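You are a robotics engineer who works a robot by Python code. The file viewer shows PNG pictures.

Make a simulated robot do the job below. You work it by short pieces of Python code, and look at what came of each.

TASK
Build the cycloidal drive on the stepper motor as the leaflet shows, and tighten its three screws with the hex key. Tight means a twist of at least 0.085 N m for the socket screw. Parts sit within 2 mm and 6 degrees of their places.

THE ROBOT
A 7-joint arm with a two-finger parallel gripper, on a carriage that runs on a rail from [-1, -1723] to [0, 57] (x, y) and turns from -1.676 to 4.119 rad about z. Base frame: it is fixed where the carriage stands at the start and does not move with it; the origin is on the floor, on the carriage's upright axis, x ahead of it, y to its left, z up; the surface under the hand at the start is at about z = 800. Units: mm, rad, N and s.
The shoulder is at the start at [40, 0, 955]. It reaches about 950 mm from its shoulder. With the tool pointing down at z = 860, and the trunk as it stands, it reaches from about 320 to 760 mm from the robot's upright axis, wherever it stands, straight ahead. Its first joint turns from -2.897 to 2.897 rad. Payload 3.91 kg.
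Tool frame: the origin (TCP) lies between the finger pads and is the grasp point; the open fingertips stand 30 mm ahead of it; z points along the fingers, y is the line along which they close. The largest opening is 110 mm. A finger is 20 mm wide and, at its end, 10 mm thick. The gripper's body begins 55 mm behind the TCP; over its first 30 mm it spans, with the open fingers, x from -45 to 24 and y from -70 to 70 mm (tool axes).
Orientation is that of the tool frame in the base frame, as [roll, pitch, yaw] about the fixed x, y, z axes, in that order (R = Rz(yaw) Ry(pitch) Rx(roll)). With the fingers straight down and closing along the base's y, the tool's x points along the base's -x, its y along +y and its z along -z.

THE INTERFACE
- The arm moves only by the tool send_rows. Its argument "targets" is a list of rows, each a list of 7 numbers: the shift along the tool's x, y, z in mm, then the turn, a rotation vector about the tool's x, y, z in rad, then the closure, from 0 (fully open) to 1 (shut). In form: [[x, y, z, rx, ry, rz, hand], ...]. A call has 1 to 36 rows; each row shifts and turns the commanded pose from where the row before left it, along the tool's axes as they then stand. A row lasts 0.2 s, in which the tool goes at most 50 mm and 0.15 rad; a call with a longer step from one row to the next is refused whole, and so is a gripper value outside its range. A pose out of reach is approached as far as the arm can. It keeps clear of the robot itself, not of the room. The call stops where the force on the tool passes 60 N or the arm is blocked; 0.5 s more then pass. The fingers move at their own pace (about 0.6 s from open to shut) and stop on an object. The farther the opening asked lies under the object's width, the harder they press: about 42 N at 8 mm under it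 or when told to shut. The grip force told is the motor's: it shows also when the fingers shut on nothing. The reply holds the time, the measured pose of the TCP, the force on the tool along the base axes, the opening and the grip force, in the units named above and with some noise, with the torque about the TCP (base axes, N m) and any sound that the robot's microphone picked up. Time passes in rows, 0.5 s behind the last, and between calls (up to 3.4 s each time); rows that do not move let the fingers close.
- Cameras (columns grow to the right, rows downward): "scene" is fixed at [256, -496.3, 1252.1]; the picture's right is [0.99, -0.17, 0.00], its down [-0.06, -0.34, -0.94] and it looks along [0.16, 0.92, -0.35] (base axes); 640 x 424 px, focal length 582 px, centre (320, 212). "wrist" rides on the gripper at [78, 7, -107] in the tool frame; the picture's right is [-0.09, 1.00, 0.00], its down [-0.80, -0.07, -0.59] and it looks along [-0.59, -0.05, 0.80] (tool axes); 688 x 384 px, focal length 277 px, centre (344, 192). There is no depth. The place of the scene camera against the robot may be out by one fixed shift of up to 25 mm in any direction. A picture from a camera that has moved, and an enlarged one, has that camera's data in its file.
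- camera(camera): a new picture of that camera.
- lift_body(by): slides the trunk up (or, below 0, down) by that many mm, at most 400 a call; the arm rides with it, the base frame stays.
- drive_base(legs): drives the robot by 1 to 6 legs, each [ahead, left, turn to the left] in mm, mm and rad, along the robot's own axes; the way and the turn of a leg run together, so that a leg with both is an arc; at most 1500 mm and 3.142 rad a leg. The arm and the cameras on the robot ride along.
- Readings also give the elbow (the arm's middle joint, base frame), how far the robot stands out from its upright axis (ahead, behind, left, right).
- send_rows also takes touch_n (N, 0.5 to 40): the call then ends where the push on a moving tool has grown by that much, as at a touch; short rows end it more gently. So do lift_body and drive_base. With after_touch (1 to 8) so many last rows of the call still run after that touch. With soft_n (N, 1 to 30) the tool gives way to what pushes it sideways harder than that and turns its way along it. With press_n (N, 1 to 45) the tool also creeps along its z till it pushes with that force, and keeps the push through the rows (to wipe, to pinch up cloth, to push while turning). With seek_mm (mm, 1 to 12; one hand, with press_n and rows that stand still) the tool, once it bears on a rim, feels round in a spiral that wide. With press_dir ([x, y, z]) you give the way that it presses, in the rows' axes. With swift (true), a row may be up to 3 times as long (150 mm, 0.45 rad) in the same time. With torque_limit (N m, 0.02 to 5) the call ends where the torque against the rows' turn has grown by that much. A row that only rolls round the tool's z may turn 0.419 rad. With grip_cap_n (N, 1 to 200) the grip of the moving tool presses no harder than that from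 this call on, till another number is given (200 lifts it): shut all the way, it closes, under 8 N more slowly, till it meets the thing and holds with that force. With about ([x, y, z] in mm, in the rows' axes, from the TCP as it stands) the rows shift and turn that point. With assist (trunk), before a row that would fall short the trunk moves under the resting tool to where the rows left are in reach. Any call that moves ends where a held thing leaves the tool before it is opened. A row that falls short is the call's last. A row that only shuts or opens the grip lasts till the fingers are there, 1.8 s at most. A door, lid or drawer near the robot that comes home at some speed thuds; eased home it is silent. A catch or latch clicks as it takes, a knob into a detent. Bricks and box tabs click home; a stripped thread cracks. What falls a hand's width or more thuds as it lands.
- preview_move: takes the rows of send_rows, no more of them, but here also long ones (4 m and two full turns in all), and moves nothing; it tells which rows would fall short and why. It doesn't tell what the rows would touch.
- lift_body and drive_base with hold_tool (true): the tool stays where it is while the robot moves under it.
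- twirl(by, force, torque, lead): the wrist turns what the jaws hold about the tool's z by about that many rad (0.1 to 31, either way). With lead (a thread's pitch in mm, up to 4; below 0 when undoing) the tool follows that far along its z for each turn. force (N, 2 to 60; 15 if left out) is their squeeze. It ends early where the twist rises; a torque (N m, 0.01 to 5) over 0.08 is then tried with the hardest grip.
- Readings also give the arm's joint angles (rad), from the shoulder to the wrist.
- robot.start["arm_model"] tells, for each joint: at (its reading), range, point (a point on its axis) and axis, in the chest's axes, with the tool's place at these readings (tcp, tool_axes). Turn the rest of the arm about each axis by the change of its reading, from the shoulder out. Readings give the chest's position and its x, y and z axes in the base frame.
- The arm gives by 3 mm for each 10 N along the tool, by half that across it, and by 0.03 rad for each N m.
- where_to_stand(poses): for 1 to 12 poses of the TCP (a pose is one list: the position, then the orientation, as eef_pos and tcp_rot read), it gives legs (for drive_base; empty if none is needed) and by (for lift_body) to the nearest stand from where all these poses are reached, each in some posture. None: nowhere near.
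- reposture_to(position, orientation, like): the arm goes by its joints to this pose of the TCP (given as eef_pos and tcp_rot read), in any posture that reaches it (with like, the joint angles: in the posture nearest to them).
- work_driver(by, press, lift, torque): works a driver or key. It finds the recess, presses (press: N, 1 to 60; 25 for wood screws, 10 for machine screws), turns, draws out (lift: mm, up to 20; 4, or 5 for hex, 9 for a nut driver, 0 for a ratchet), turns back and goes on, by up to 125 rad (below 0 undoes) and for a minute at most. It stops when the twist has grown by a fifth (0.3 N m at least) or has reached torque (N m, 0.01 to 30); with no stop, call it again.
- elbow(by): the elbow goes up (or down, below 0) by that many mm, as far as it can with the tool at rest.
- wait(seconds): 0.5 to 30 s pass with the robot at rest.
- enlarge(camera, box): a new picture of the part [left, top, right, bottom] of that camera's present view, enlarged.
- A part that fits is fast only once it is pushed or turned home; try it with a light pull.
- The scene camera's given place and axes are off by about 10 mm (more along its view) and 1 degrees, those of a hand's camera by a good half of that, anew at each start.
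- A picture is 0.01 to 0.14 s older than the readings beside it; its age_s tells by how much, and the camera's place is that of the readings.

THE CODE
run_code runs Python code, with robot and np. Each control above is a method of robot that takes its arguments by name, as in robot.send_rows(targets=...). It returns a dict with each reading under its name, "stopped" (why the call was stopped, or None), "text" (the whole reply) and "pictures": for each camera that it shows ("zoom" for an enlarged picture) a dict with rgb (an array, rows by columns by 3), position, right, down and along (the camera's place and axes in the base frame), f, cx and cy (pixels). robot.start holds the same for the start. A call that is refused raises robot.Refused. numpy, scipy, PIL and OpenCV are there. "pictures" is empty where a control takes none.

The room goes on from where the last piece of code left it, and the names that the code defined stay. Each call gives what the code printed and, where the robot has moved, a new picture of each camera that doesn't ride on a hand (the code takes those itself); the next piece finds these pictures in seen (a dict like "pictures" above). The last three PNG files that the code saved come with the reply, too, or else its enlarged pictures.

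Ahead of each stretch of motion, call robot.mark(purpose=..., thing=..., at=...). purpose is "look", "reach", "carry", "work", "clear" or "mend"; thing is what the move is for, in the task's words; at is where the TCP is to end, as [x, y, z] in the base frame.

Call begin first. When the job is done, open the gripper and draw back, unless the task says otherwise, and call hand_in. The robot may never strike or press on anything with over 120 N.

Request:
begin()

```text
The code runs in /workdir/runs/start0.
time: 0.0
eef_pos: [474.4, -54.1, 1139.3]
tcp_rot: [3.141, 0.0, 3.141]
ft_force: [0.5, 1.4, -0.1]
moment: [-0.02, 0.0, 0.01]
width: 110.2
grasp_force: 0.0
joint angles: [0.026, 0.103, -0.108, 1.529, 0.01, 1.51, -0.134]
elbow: [118.1, -6.1, 1328.8]
trunk travel left (down, up): [-400.0, 190.0]
robot x, y, heading: [1.1, -2.7, 0.0]
stands out: [520.0, 209.0, 267.0, 1933.0]
chest position: [-0.3, -0.1, 955.3]
chest axes: [[1.0, 0.0, 0.0], [0.0, 1.0, 0.0], [0.0, 0.0, 1.0]]
at 0 s; pictures: scene
```

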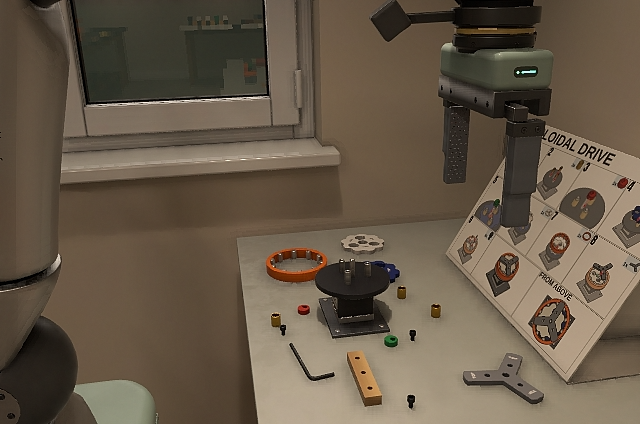

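```python
from PIL import Image
import cv2
print(robot.start.keys())
print(robot.start['arm_model'])
def save(p,name,scale=1):
    im=Image.fromarray(np.asarray(p['rgb']).astype(np.uint8))
    if scale!=1: im=im.resize((int(im.width*scale),int(im.height*scale)),Image.LANCZOS)
    im.save(name)
def info(p): return {k:(np.round(v,4).tolist() if k!='rgb' else v.shape) for k,v in p.items() if not isinstance(v,str)}
r=robot.camera(camera='wrist'); w0=r['pictures']['wrist']; print(info(w0)); save(w0,'w0.png',2)
r=robot.enlarge(camera='scene',box=[440,120,640,390]); print(r['text']); z=r['pictures']['zoom']; print(info(z)); save(z,'z0.png')
r=robot.enlarge(camera='scene',box=[250,220,460,420]); z1=r['pictures']['zoom']; print(info(z1)); save(z1,'z1.png')
print(info(robot.start['pictures']['scene']))
```

```text
dict_keys(['stopped', 'text', 'time', 'eef_pos', 'tcp_rot', 'ft_force', 'moment', 'width', 'grasp_force', 'joint angles', 'elbow', 'trunk travel left (down, up)', 'robot x, y, heading', 'stands out', 'chest position', 'chest axes', 'pictures', 'arm_model'])
{'at': [0.0267, 0.10332, -0.10769, 1.52943, 0.01117, 1.50936, -0.13439], 'range': [[-2.86234, 2.86234], [-1.46608, 2.05949], [-2.56563, 2.56563], [0.03491, 2.56563], [-2.86234, 2.86234], [-2.00713, 2.00713], [-3.00197, 3.00197]], 'point': [[40.0, 0.0, -160.0], [40.0, 0.0, 0.0], [51.7, -0.3, 113.4], [116.4, -6.1, 374.1], [232.7, -21.4, 404.8], [474.9, -54.1, 389.7], [474.9, -54.1, 319.7]], 'axis': [[0.0, 0.0, -1.0], [0.0266, 0.9996, 0.0], [0.1031, -0.0027, 0.9947], [0.1333, 0.991, -0.0111], [0.9891, -0.1337, -0.0613], [0.134, 0.991, 0.0], [0.0, 0.0, -1.0]], 'slides': [False, False, False, False, False, False, False], 'tcp': [474.9, -54.1, 184.7], 'tool_axes': [[-1.0, 0.0, 0.0], [0.0, 1.0, 0.0], [0.0, 0.0, -1.0]]}
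{'position': [396.3, -47.9, 1247.0], 'right': [0.0885, 0.9961, 0.0007], 'down': [0.8007, -0.0715, 0.5948], 'along': [0.5925, -0.0521, -0.8039], 'f': 277.4, 'cx': 344.0, 'cy': 192.0, 'age_s': 0.049, 'rgb': (384, 688, 3)}
1.57 times; it has an f, cx and cy of its own
{'position': [256.0, -496.3, 1252.1], 'right': [0.9854, -0.1705, 0.0], 'down': [-0.0594, -0.3434, -0.9373], 'along': [0.1598, 0.9236, -0.3485], 'f': 914.7, 'cx': 137.5, 'cy': 144.5, 'age_s': 0.101, 'rgb': (424, 640, 3)}
{'position': [256.0, -496.3, 1252.1], 'right': [0.9854, -0.1705, 0.0], 'down': [-0.0594, -0.3434, -0.9373], 'along': [0.1598, 0.9236, -0.3485], 'f': 1234.8, 'cx': 245.8, 'cy': -17.0, 'age_s': 0.101, 'rgb': (424, 640, 3)}
{'position': [256.0, -496.3, 1252.1], 'right': [0.9854, -0.1705, 0.0], 'down': [-0.0594, -0.3434, -0.9373], 'along': [0.1598, 0.9236, -0.3485], 'f': 582.5, 'cx': 320.0, 'cy': 212.0, 'age_s': 0.101, 'rgb': (424, 640, 3)}
at 0 s; pictures: w0.png, z0.png, z1.png
```

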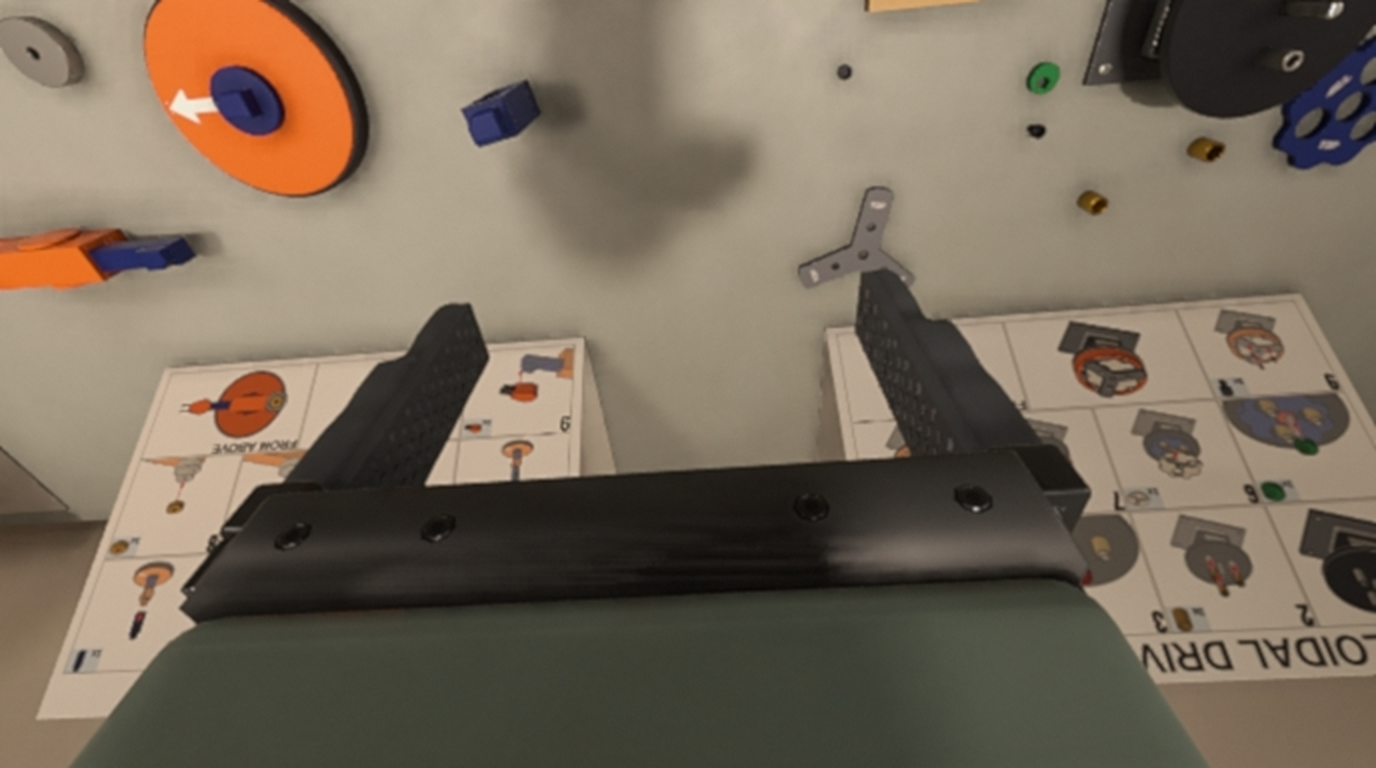

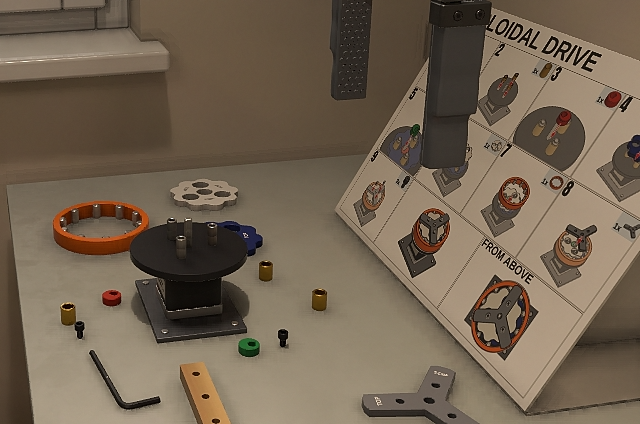

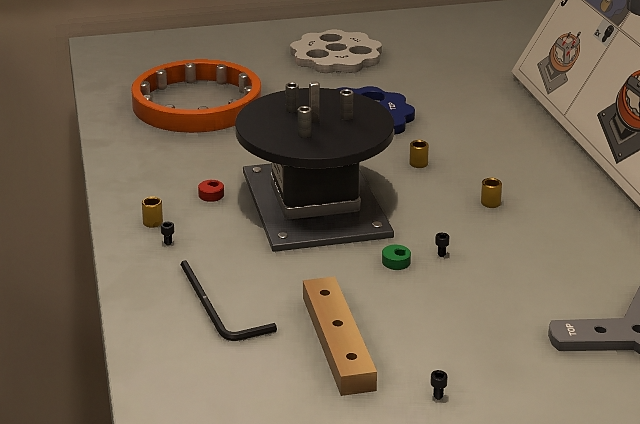

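```python
def zoom(cam,box,name,scale=1):
    r=robot.enlarge(camera=cam,box=box); z=r['pictures']['zoom']; save(z,name,scale); return z
a=zoom('scene',[520,140,640,220],'a.png',2)
b=zoom('scene',[520,200,640,300],'b.png',2)
c=zoom('scene',[490,270,610,360],'c.png',2)
```

```text
at 0 s; pictures: a.png, b.png, c.png
```

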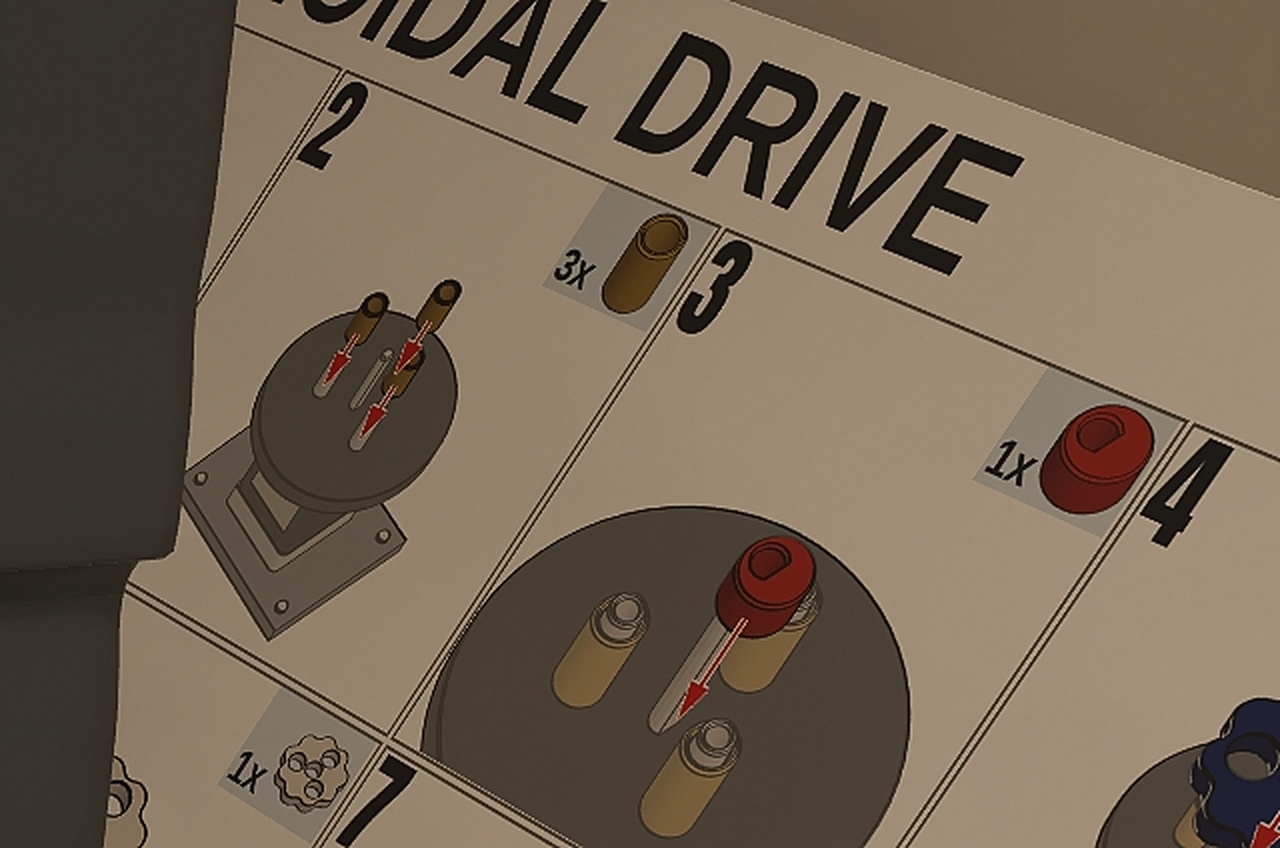

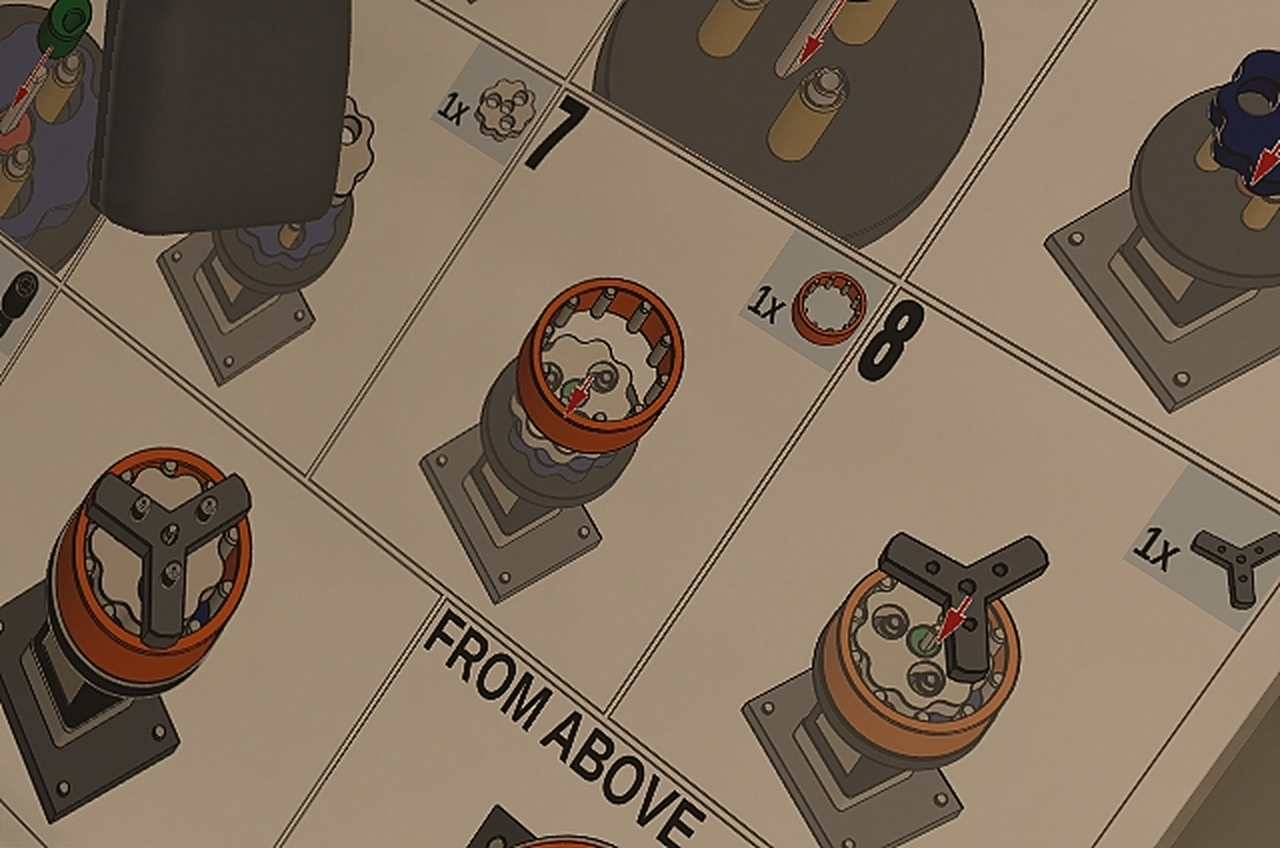

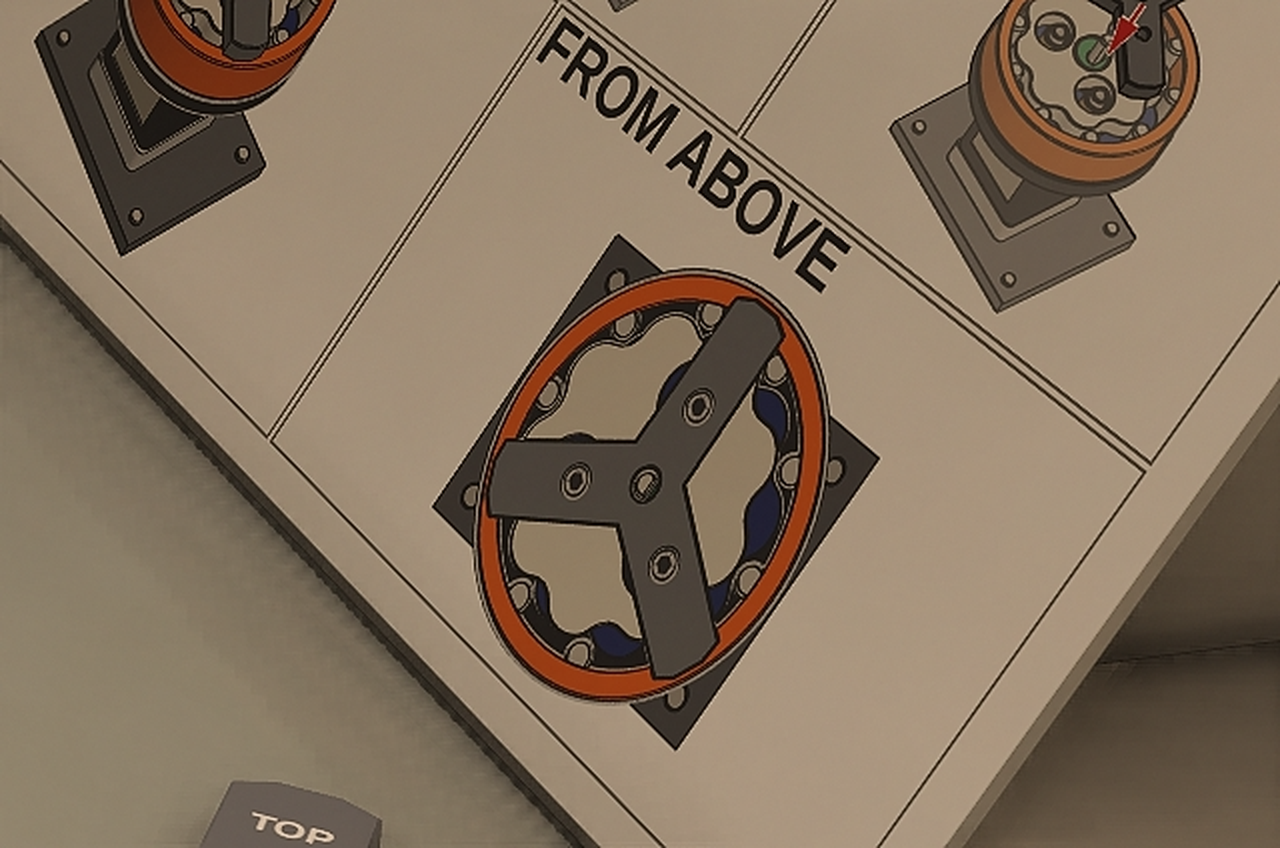

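```python
a=zoom('scene',[440,185,560,305],'a.png',2)
b=zoom('wrist',[510,140,688,260],'b.png',2)
c=zoom('wrist',[520,230,688,345],'c.png',2)
```

```text
at 0 s; pictures: a.png, b.png, c.png
```

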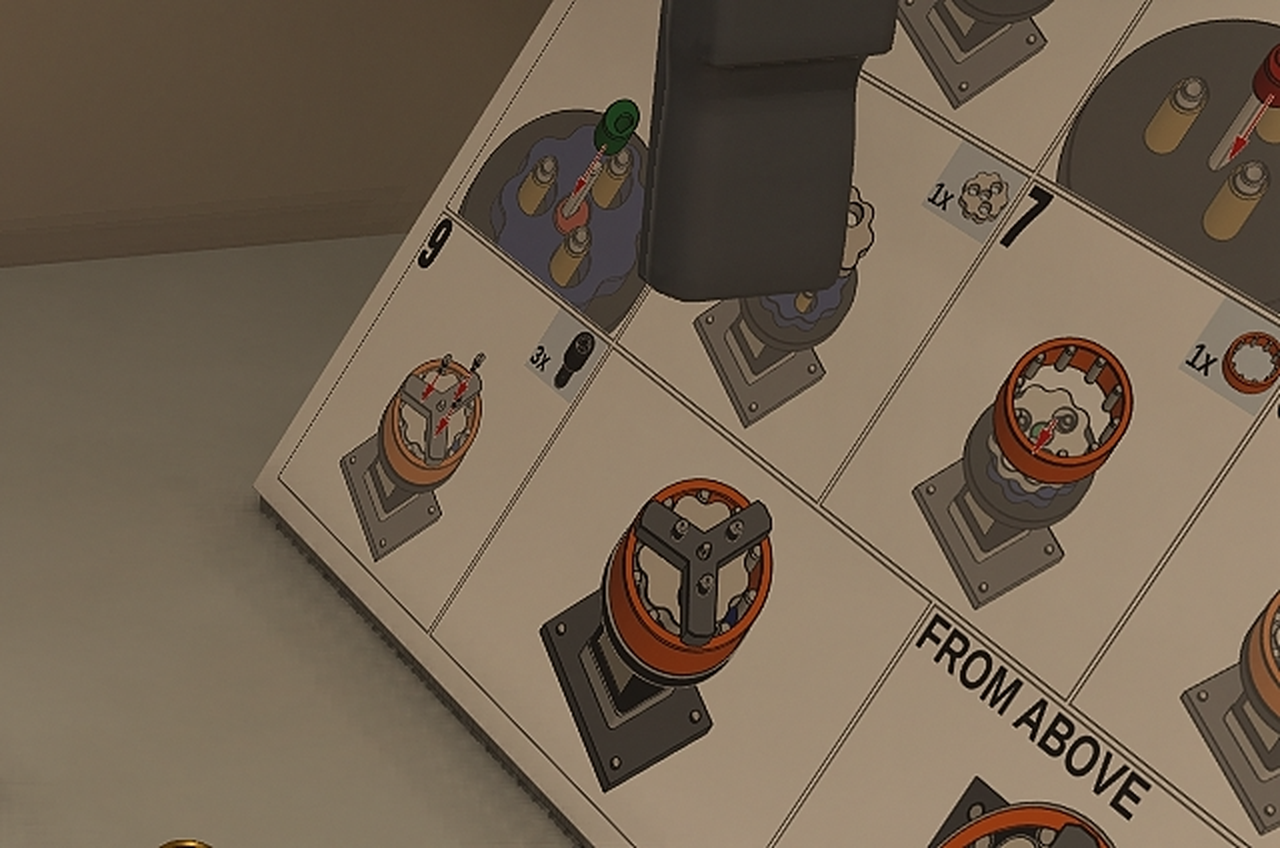

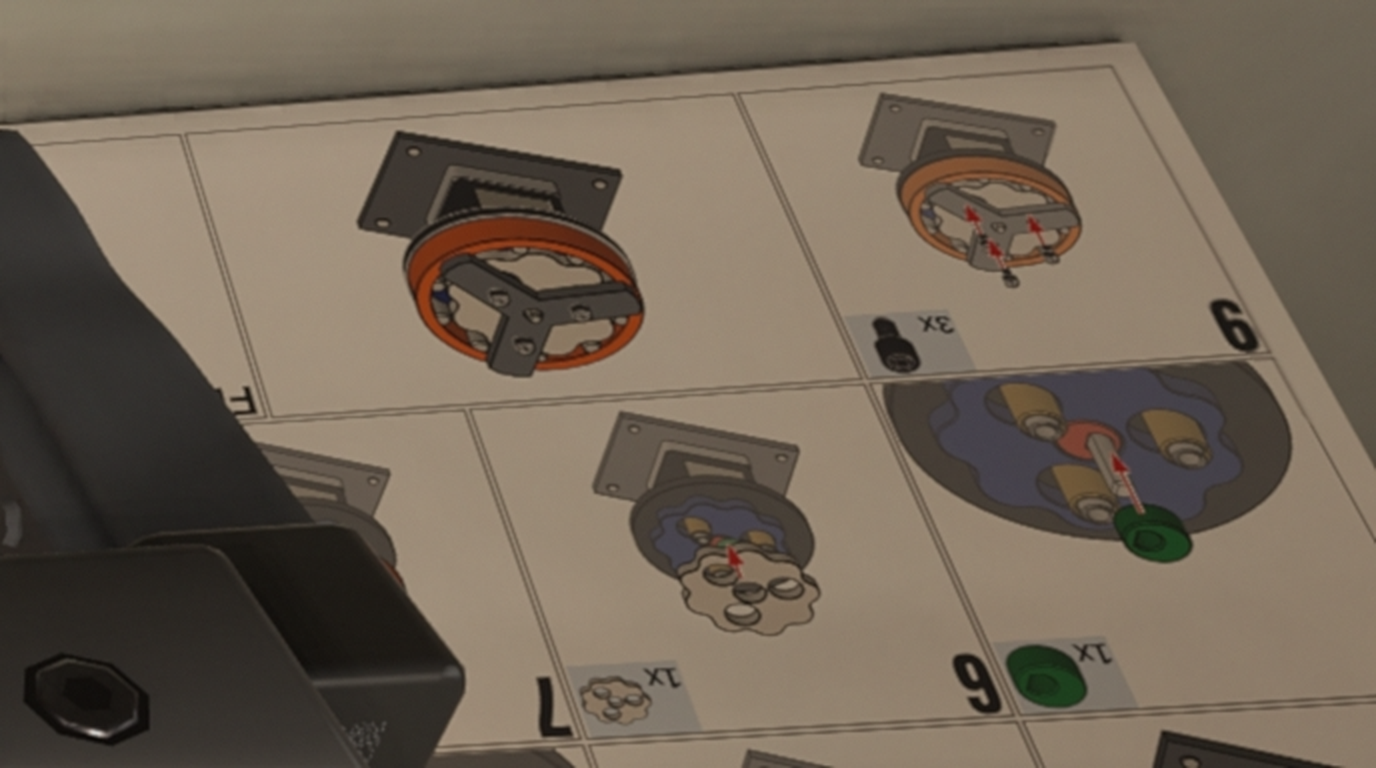

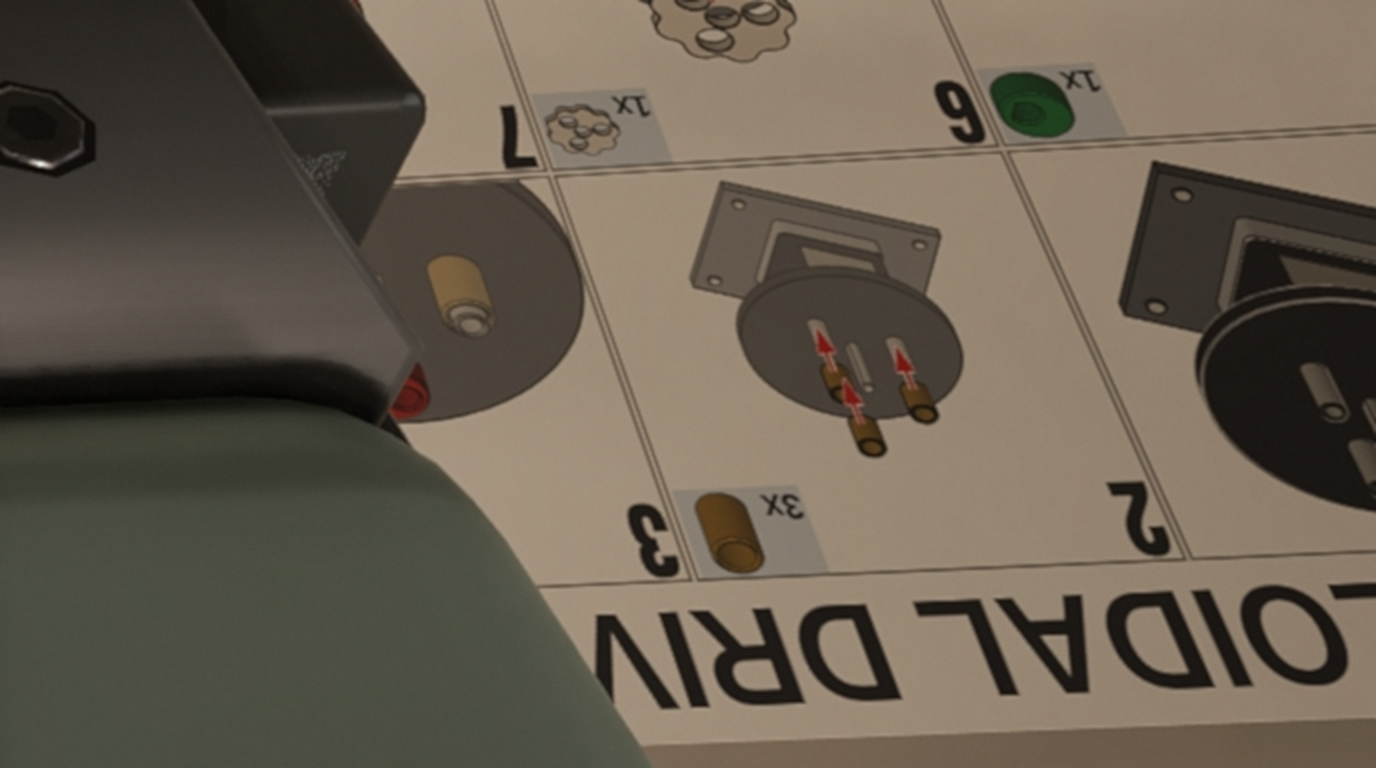

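```python
za=zoom('scene',[305,240,410,310],'a.png',2)
zb=zoom('scene',[255,285,360,355],'b.png',2)
zc=zoom('scene',[350,280,455,350],'c.png',2)
```

```text
at 0 s; pictures: a.png, b.png, c.png
```

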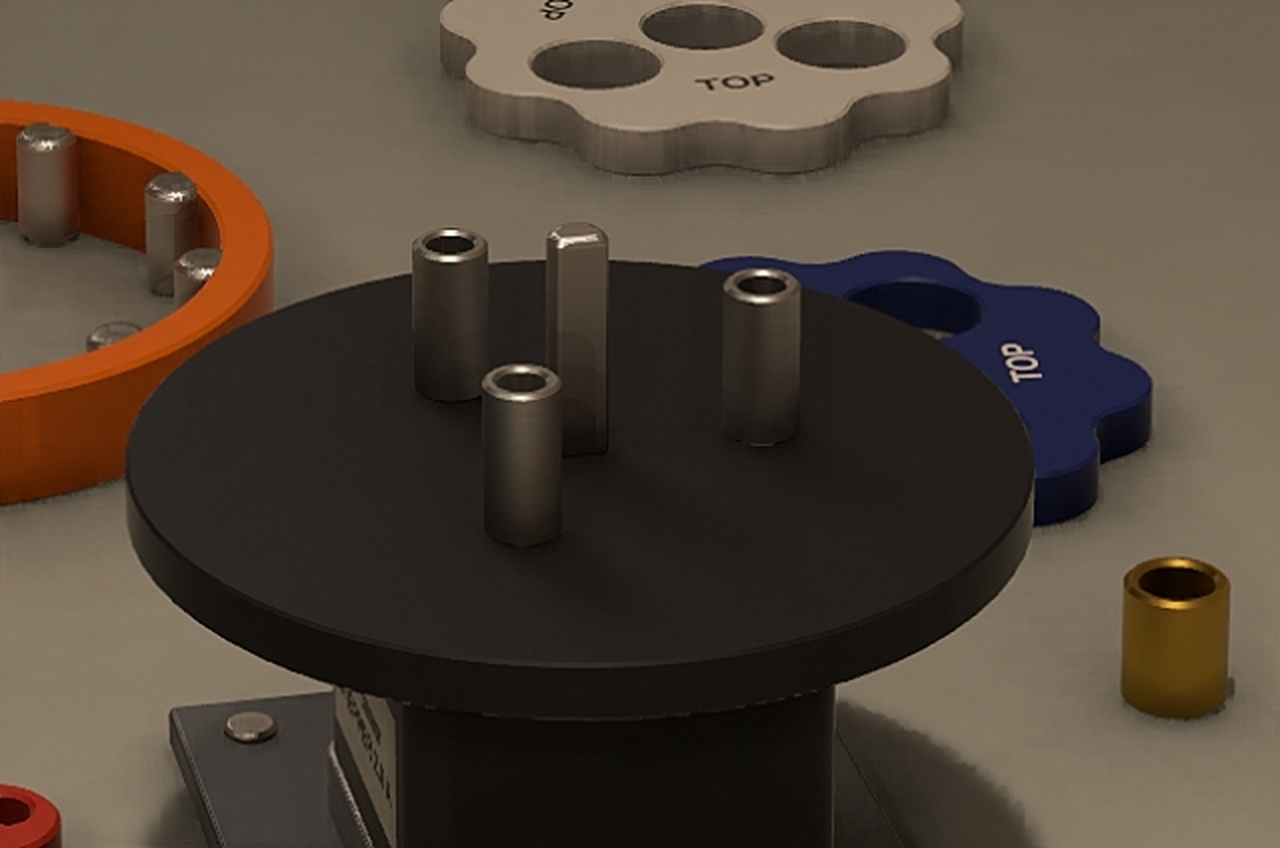

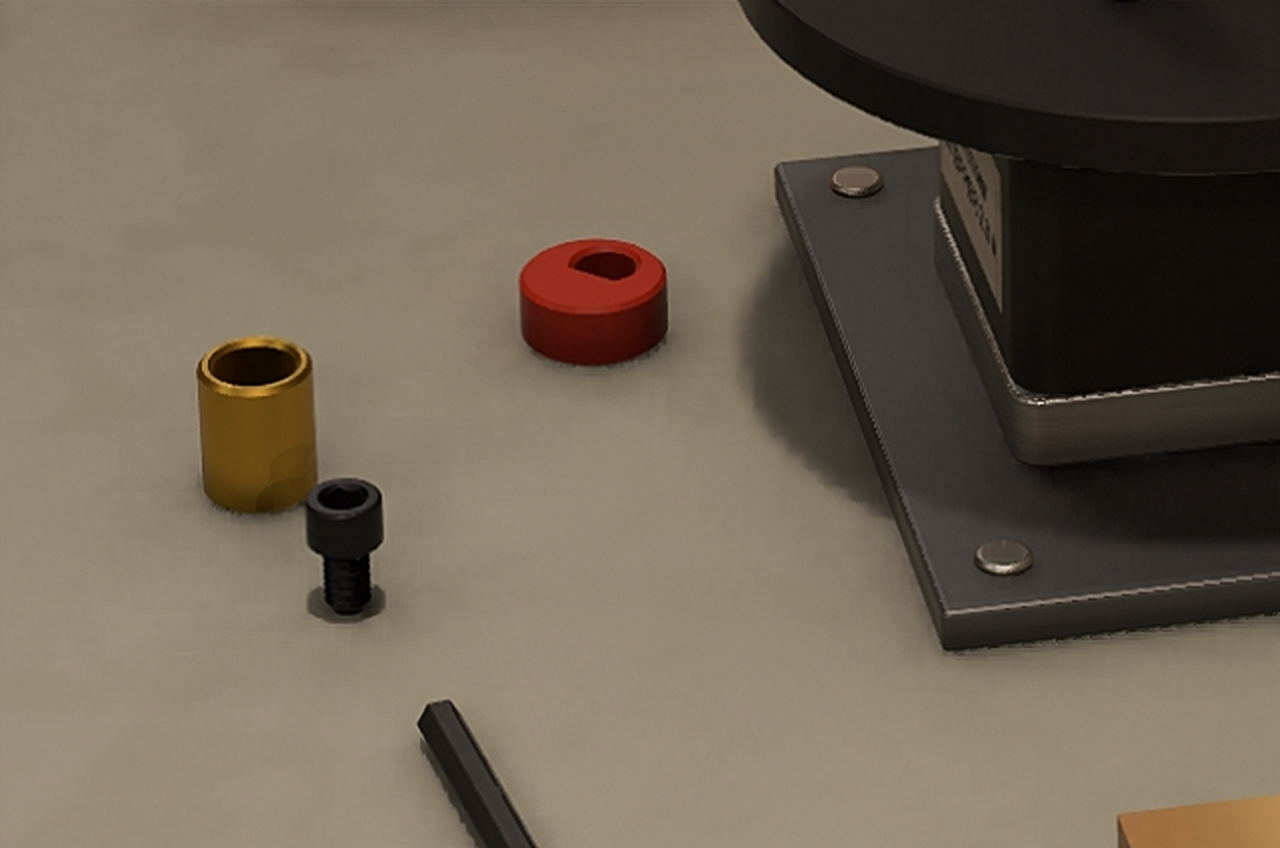

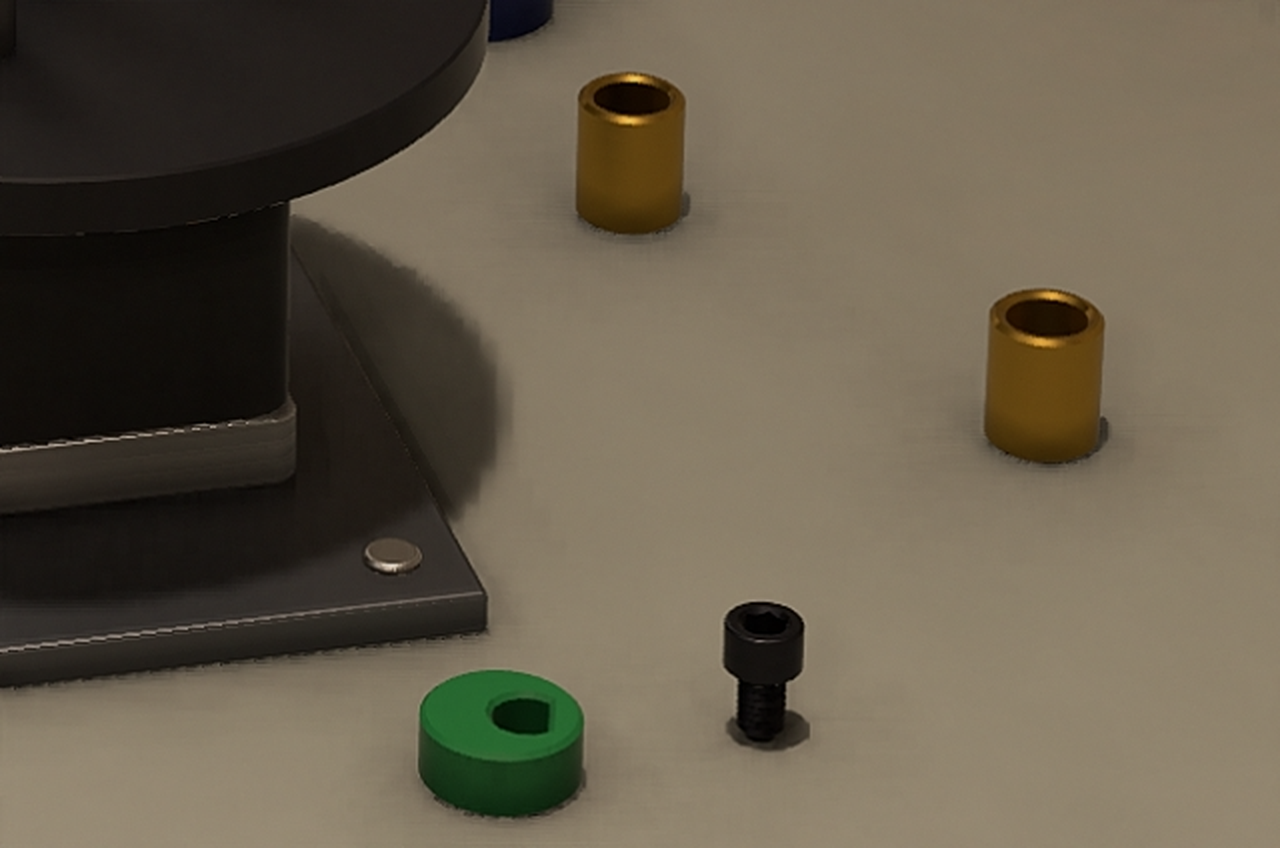

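```python
zd=zoom('scene',[260,225,395,295],'a.png',2)
ze=zoom('scene',[280,335,425,415],'b.png',2)
zf=zoom('scene',[450,342,555,412],'c.png',2)
```

```text
at 0 s; pictures: a.png, b.png, c.png
```

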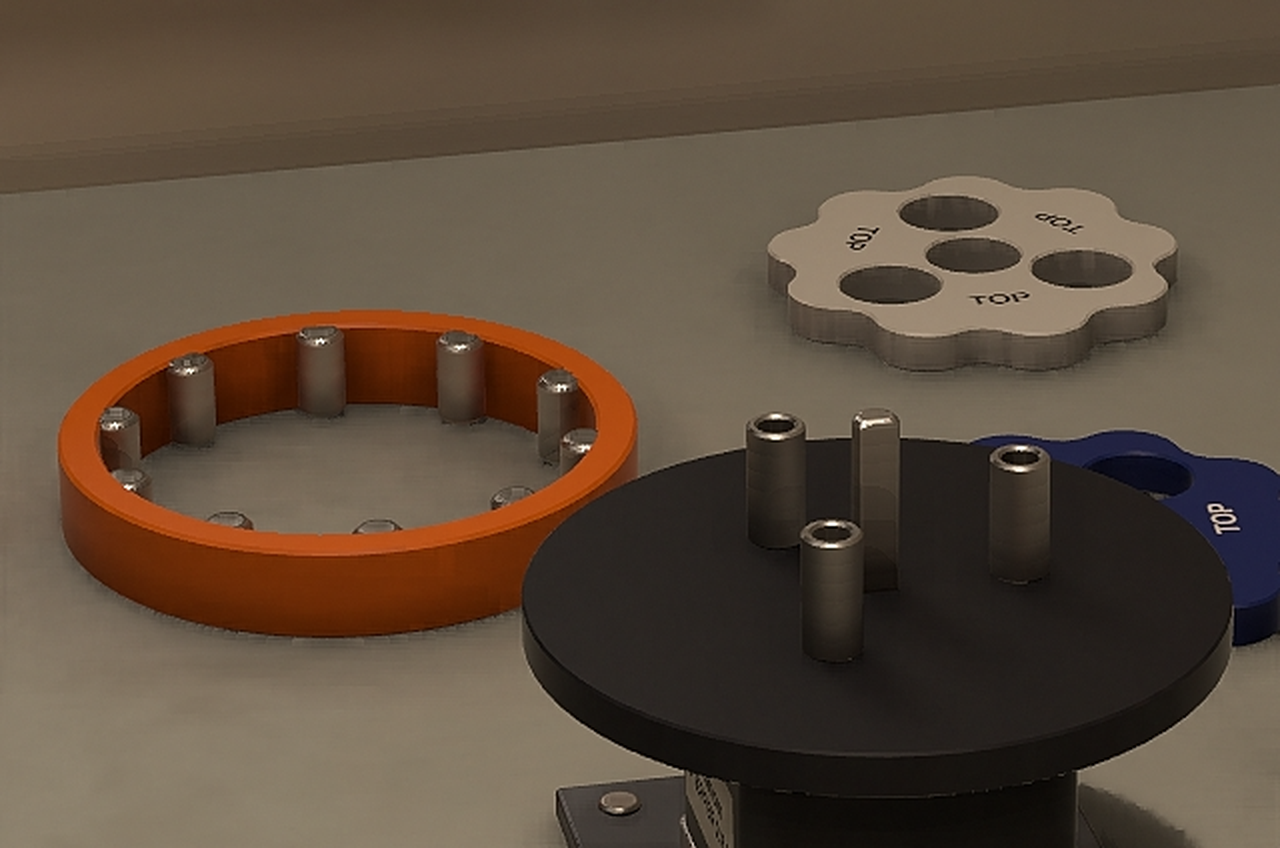

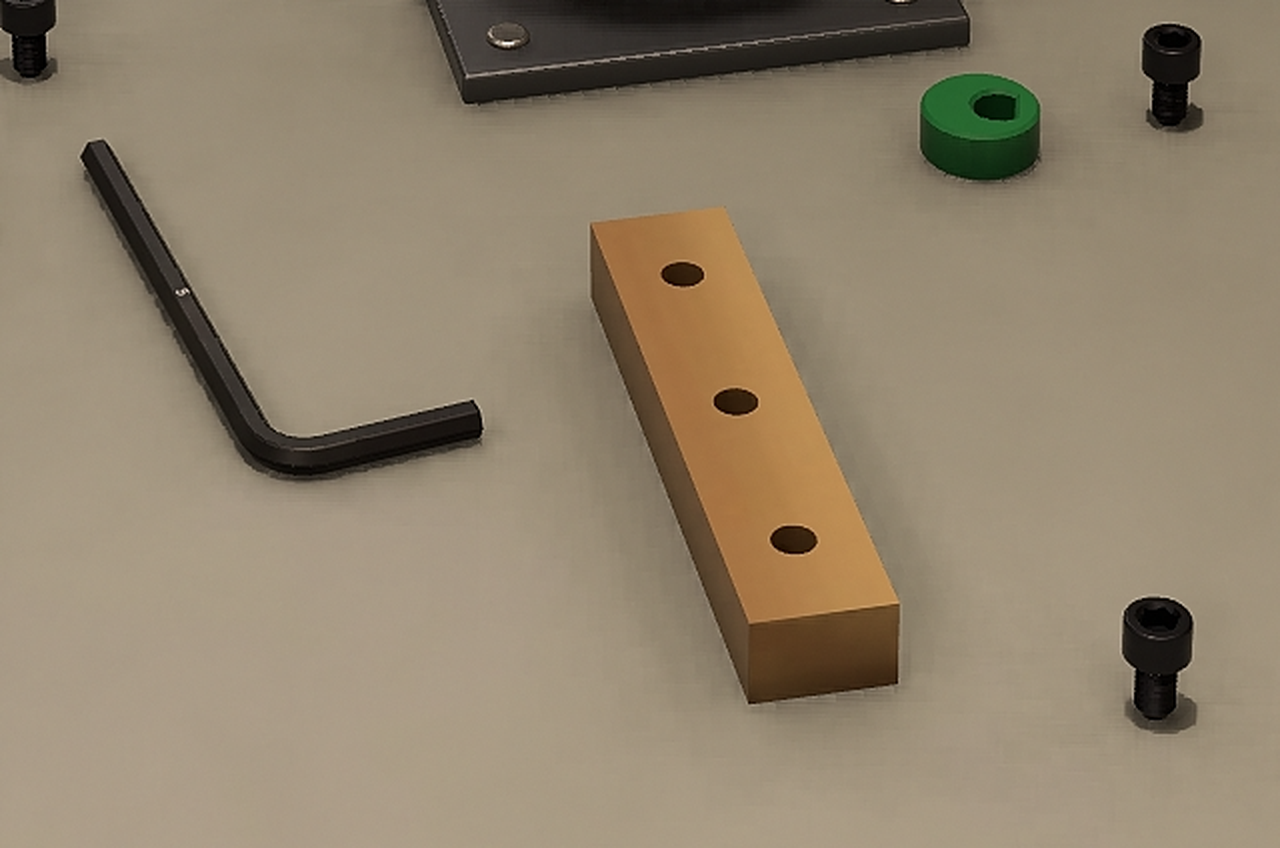

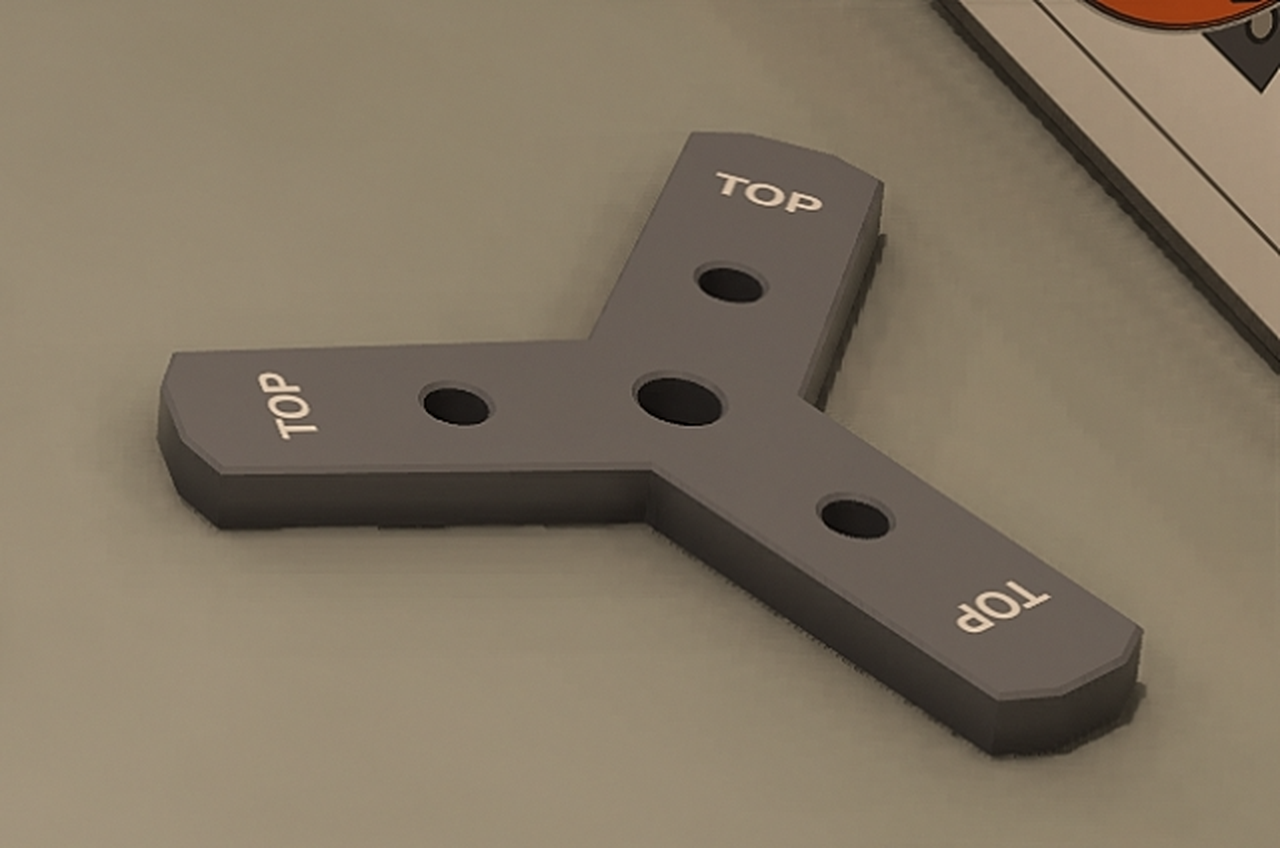

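```python
wa=zoom('wrist',[570,0,688,66],'a.png',2)
wb=zoom('wrist',[500,25,640,115],'b.png',2)
wc=zoom('wrist',[380,0,500,150],'c.png',2)
```

```text
at 0 s; pictures: a.png, b.png, c.png
```

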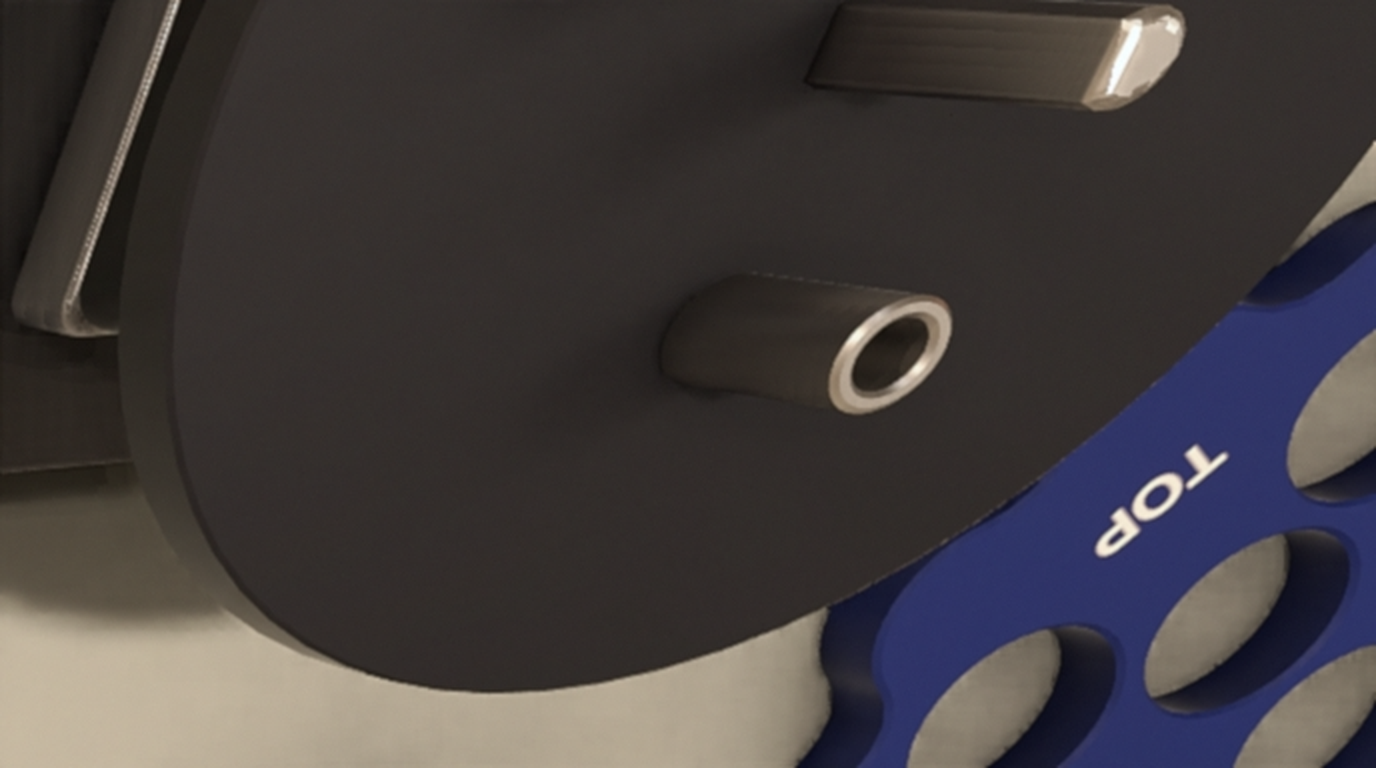

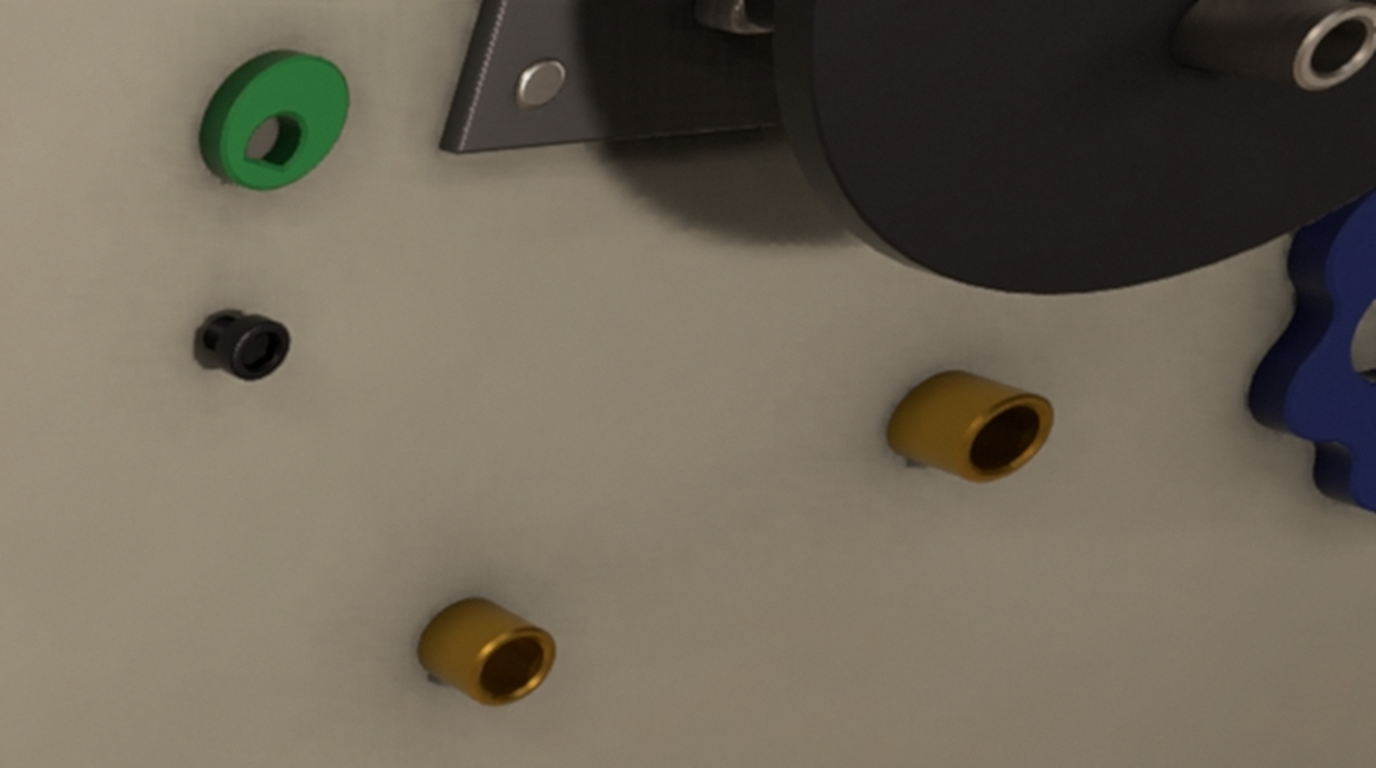

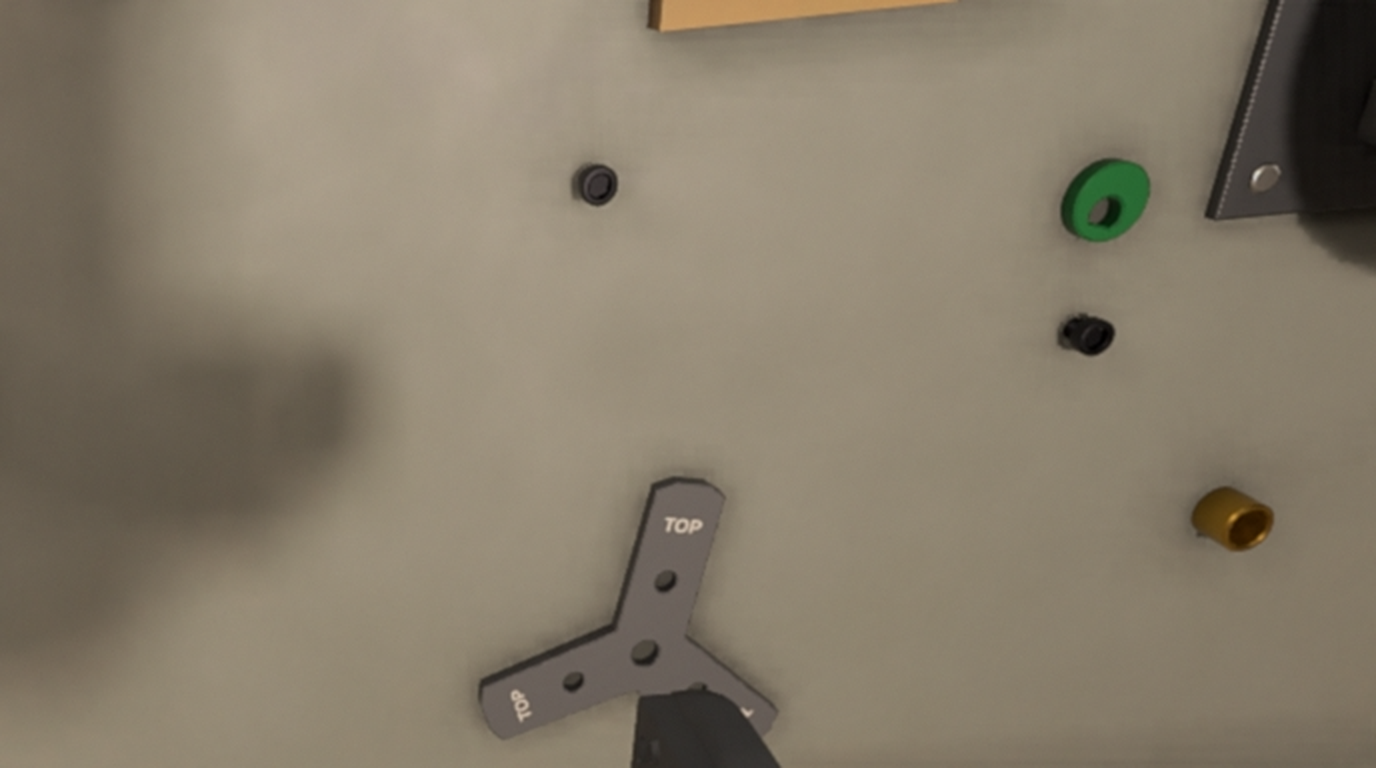

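```python
from scipy.spatial.transform import Rotation as Rot
from scipy.optimize import least_squares
np.set_printoptions(precision=2,suppress=True,linewidth=150)
def ray(p,u,v,s=2):
    u=u/s; v=v/s
    d=np.array(p['along'])+np.array(p['right'])*(u-p['cx'])/p['f']+np.array(p['down'])*(v-p['cy'])/p['f']
    return np.array(p['position'],float),d/np.linalg.norm(d)
def onz(p,u,v,z,s=2):
    o,d=ray(p,u,v,s); return o+d*(z-o[2])/d[2]
def tri(*rs):
    A=np.zeros((3,3));b=np.zeros(3)
    for o,d in rs:
        M=np.eye(3)-np.outer(d,d);A+=M;b+=M@o
    x=np.linalg.solve(A,b)
    return x,[round(float(np.linalg.norm(np.cross(x-o,d))),2) for o,d in rs]
pairs={
'sleeveA_top':((zc,1047,317),(wb,515,665)),
'sleeveB_top':((zc,632,98),(wb,1006,436)),
'screwB_top':((zc,764,622),(wb,259,347)),
'green_top':((zc,502,714),(wb,284,122)),
'bolt':((zc,392,552),(wb,542,82)),
'pin_top':((za,762,285),(wa,891,354)),
'shaft_top':((za,577,234),(wa,1140,56)),
'screwC_top':((ze,1158,618),(wc,599,185)),
'spider_c':((zf,680,398),(wc,645,652)),
'spider_h1':((zf,457,403),(wc,665,580)),
'spider_h2':((zf,856,516),(wc,573,681)),
}
for k,(a_,b_) in pairs.items():
    print(k,*tri(ray(*a_),ray(*b_)))
```

```text
sleeveA_top [580.79 281.5  785.82] [1.49, 1.49]
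sleeveB_top [548.45 363.57 778.32] [0.22, 0.22]
screwB_top [517.7  213.65 787.55] [0.0, 0.0]
green_top [483.47 211.77 779.54] [0.95, 0.95]
bolt [482.25 257.42 774.83] [1.25, 1.25]
pin_top [473.89 322.52 850.59] [0.93, 0.93]
shaft_top [448.   323.69 859.81] [1.91, 1.91]
screwC_top [463.27  58.89 796.9 ] [0.69, 0.69]
spider_c [603.75  87.49 791.39] [2.18, 2.18]
spider_h1 [579.85  91.81 790.38] [1.61, 1.61]
spider_h2 [611.26  63.39 793.2 ] [2.31, 2.31]
at 0 s; pictures: none, as the robot has not moved
```

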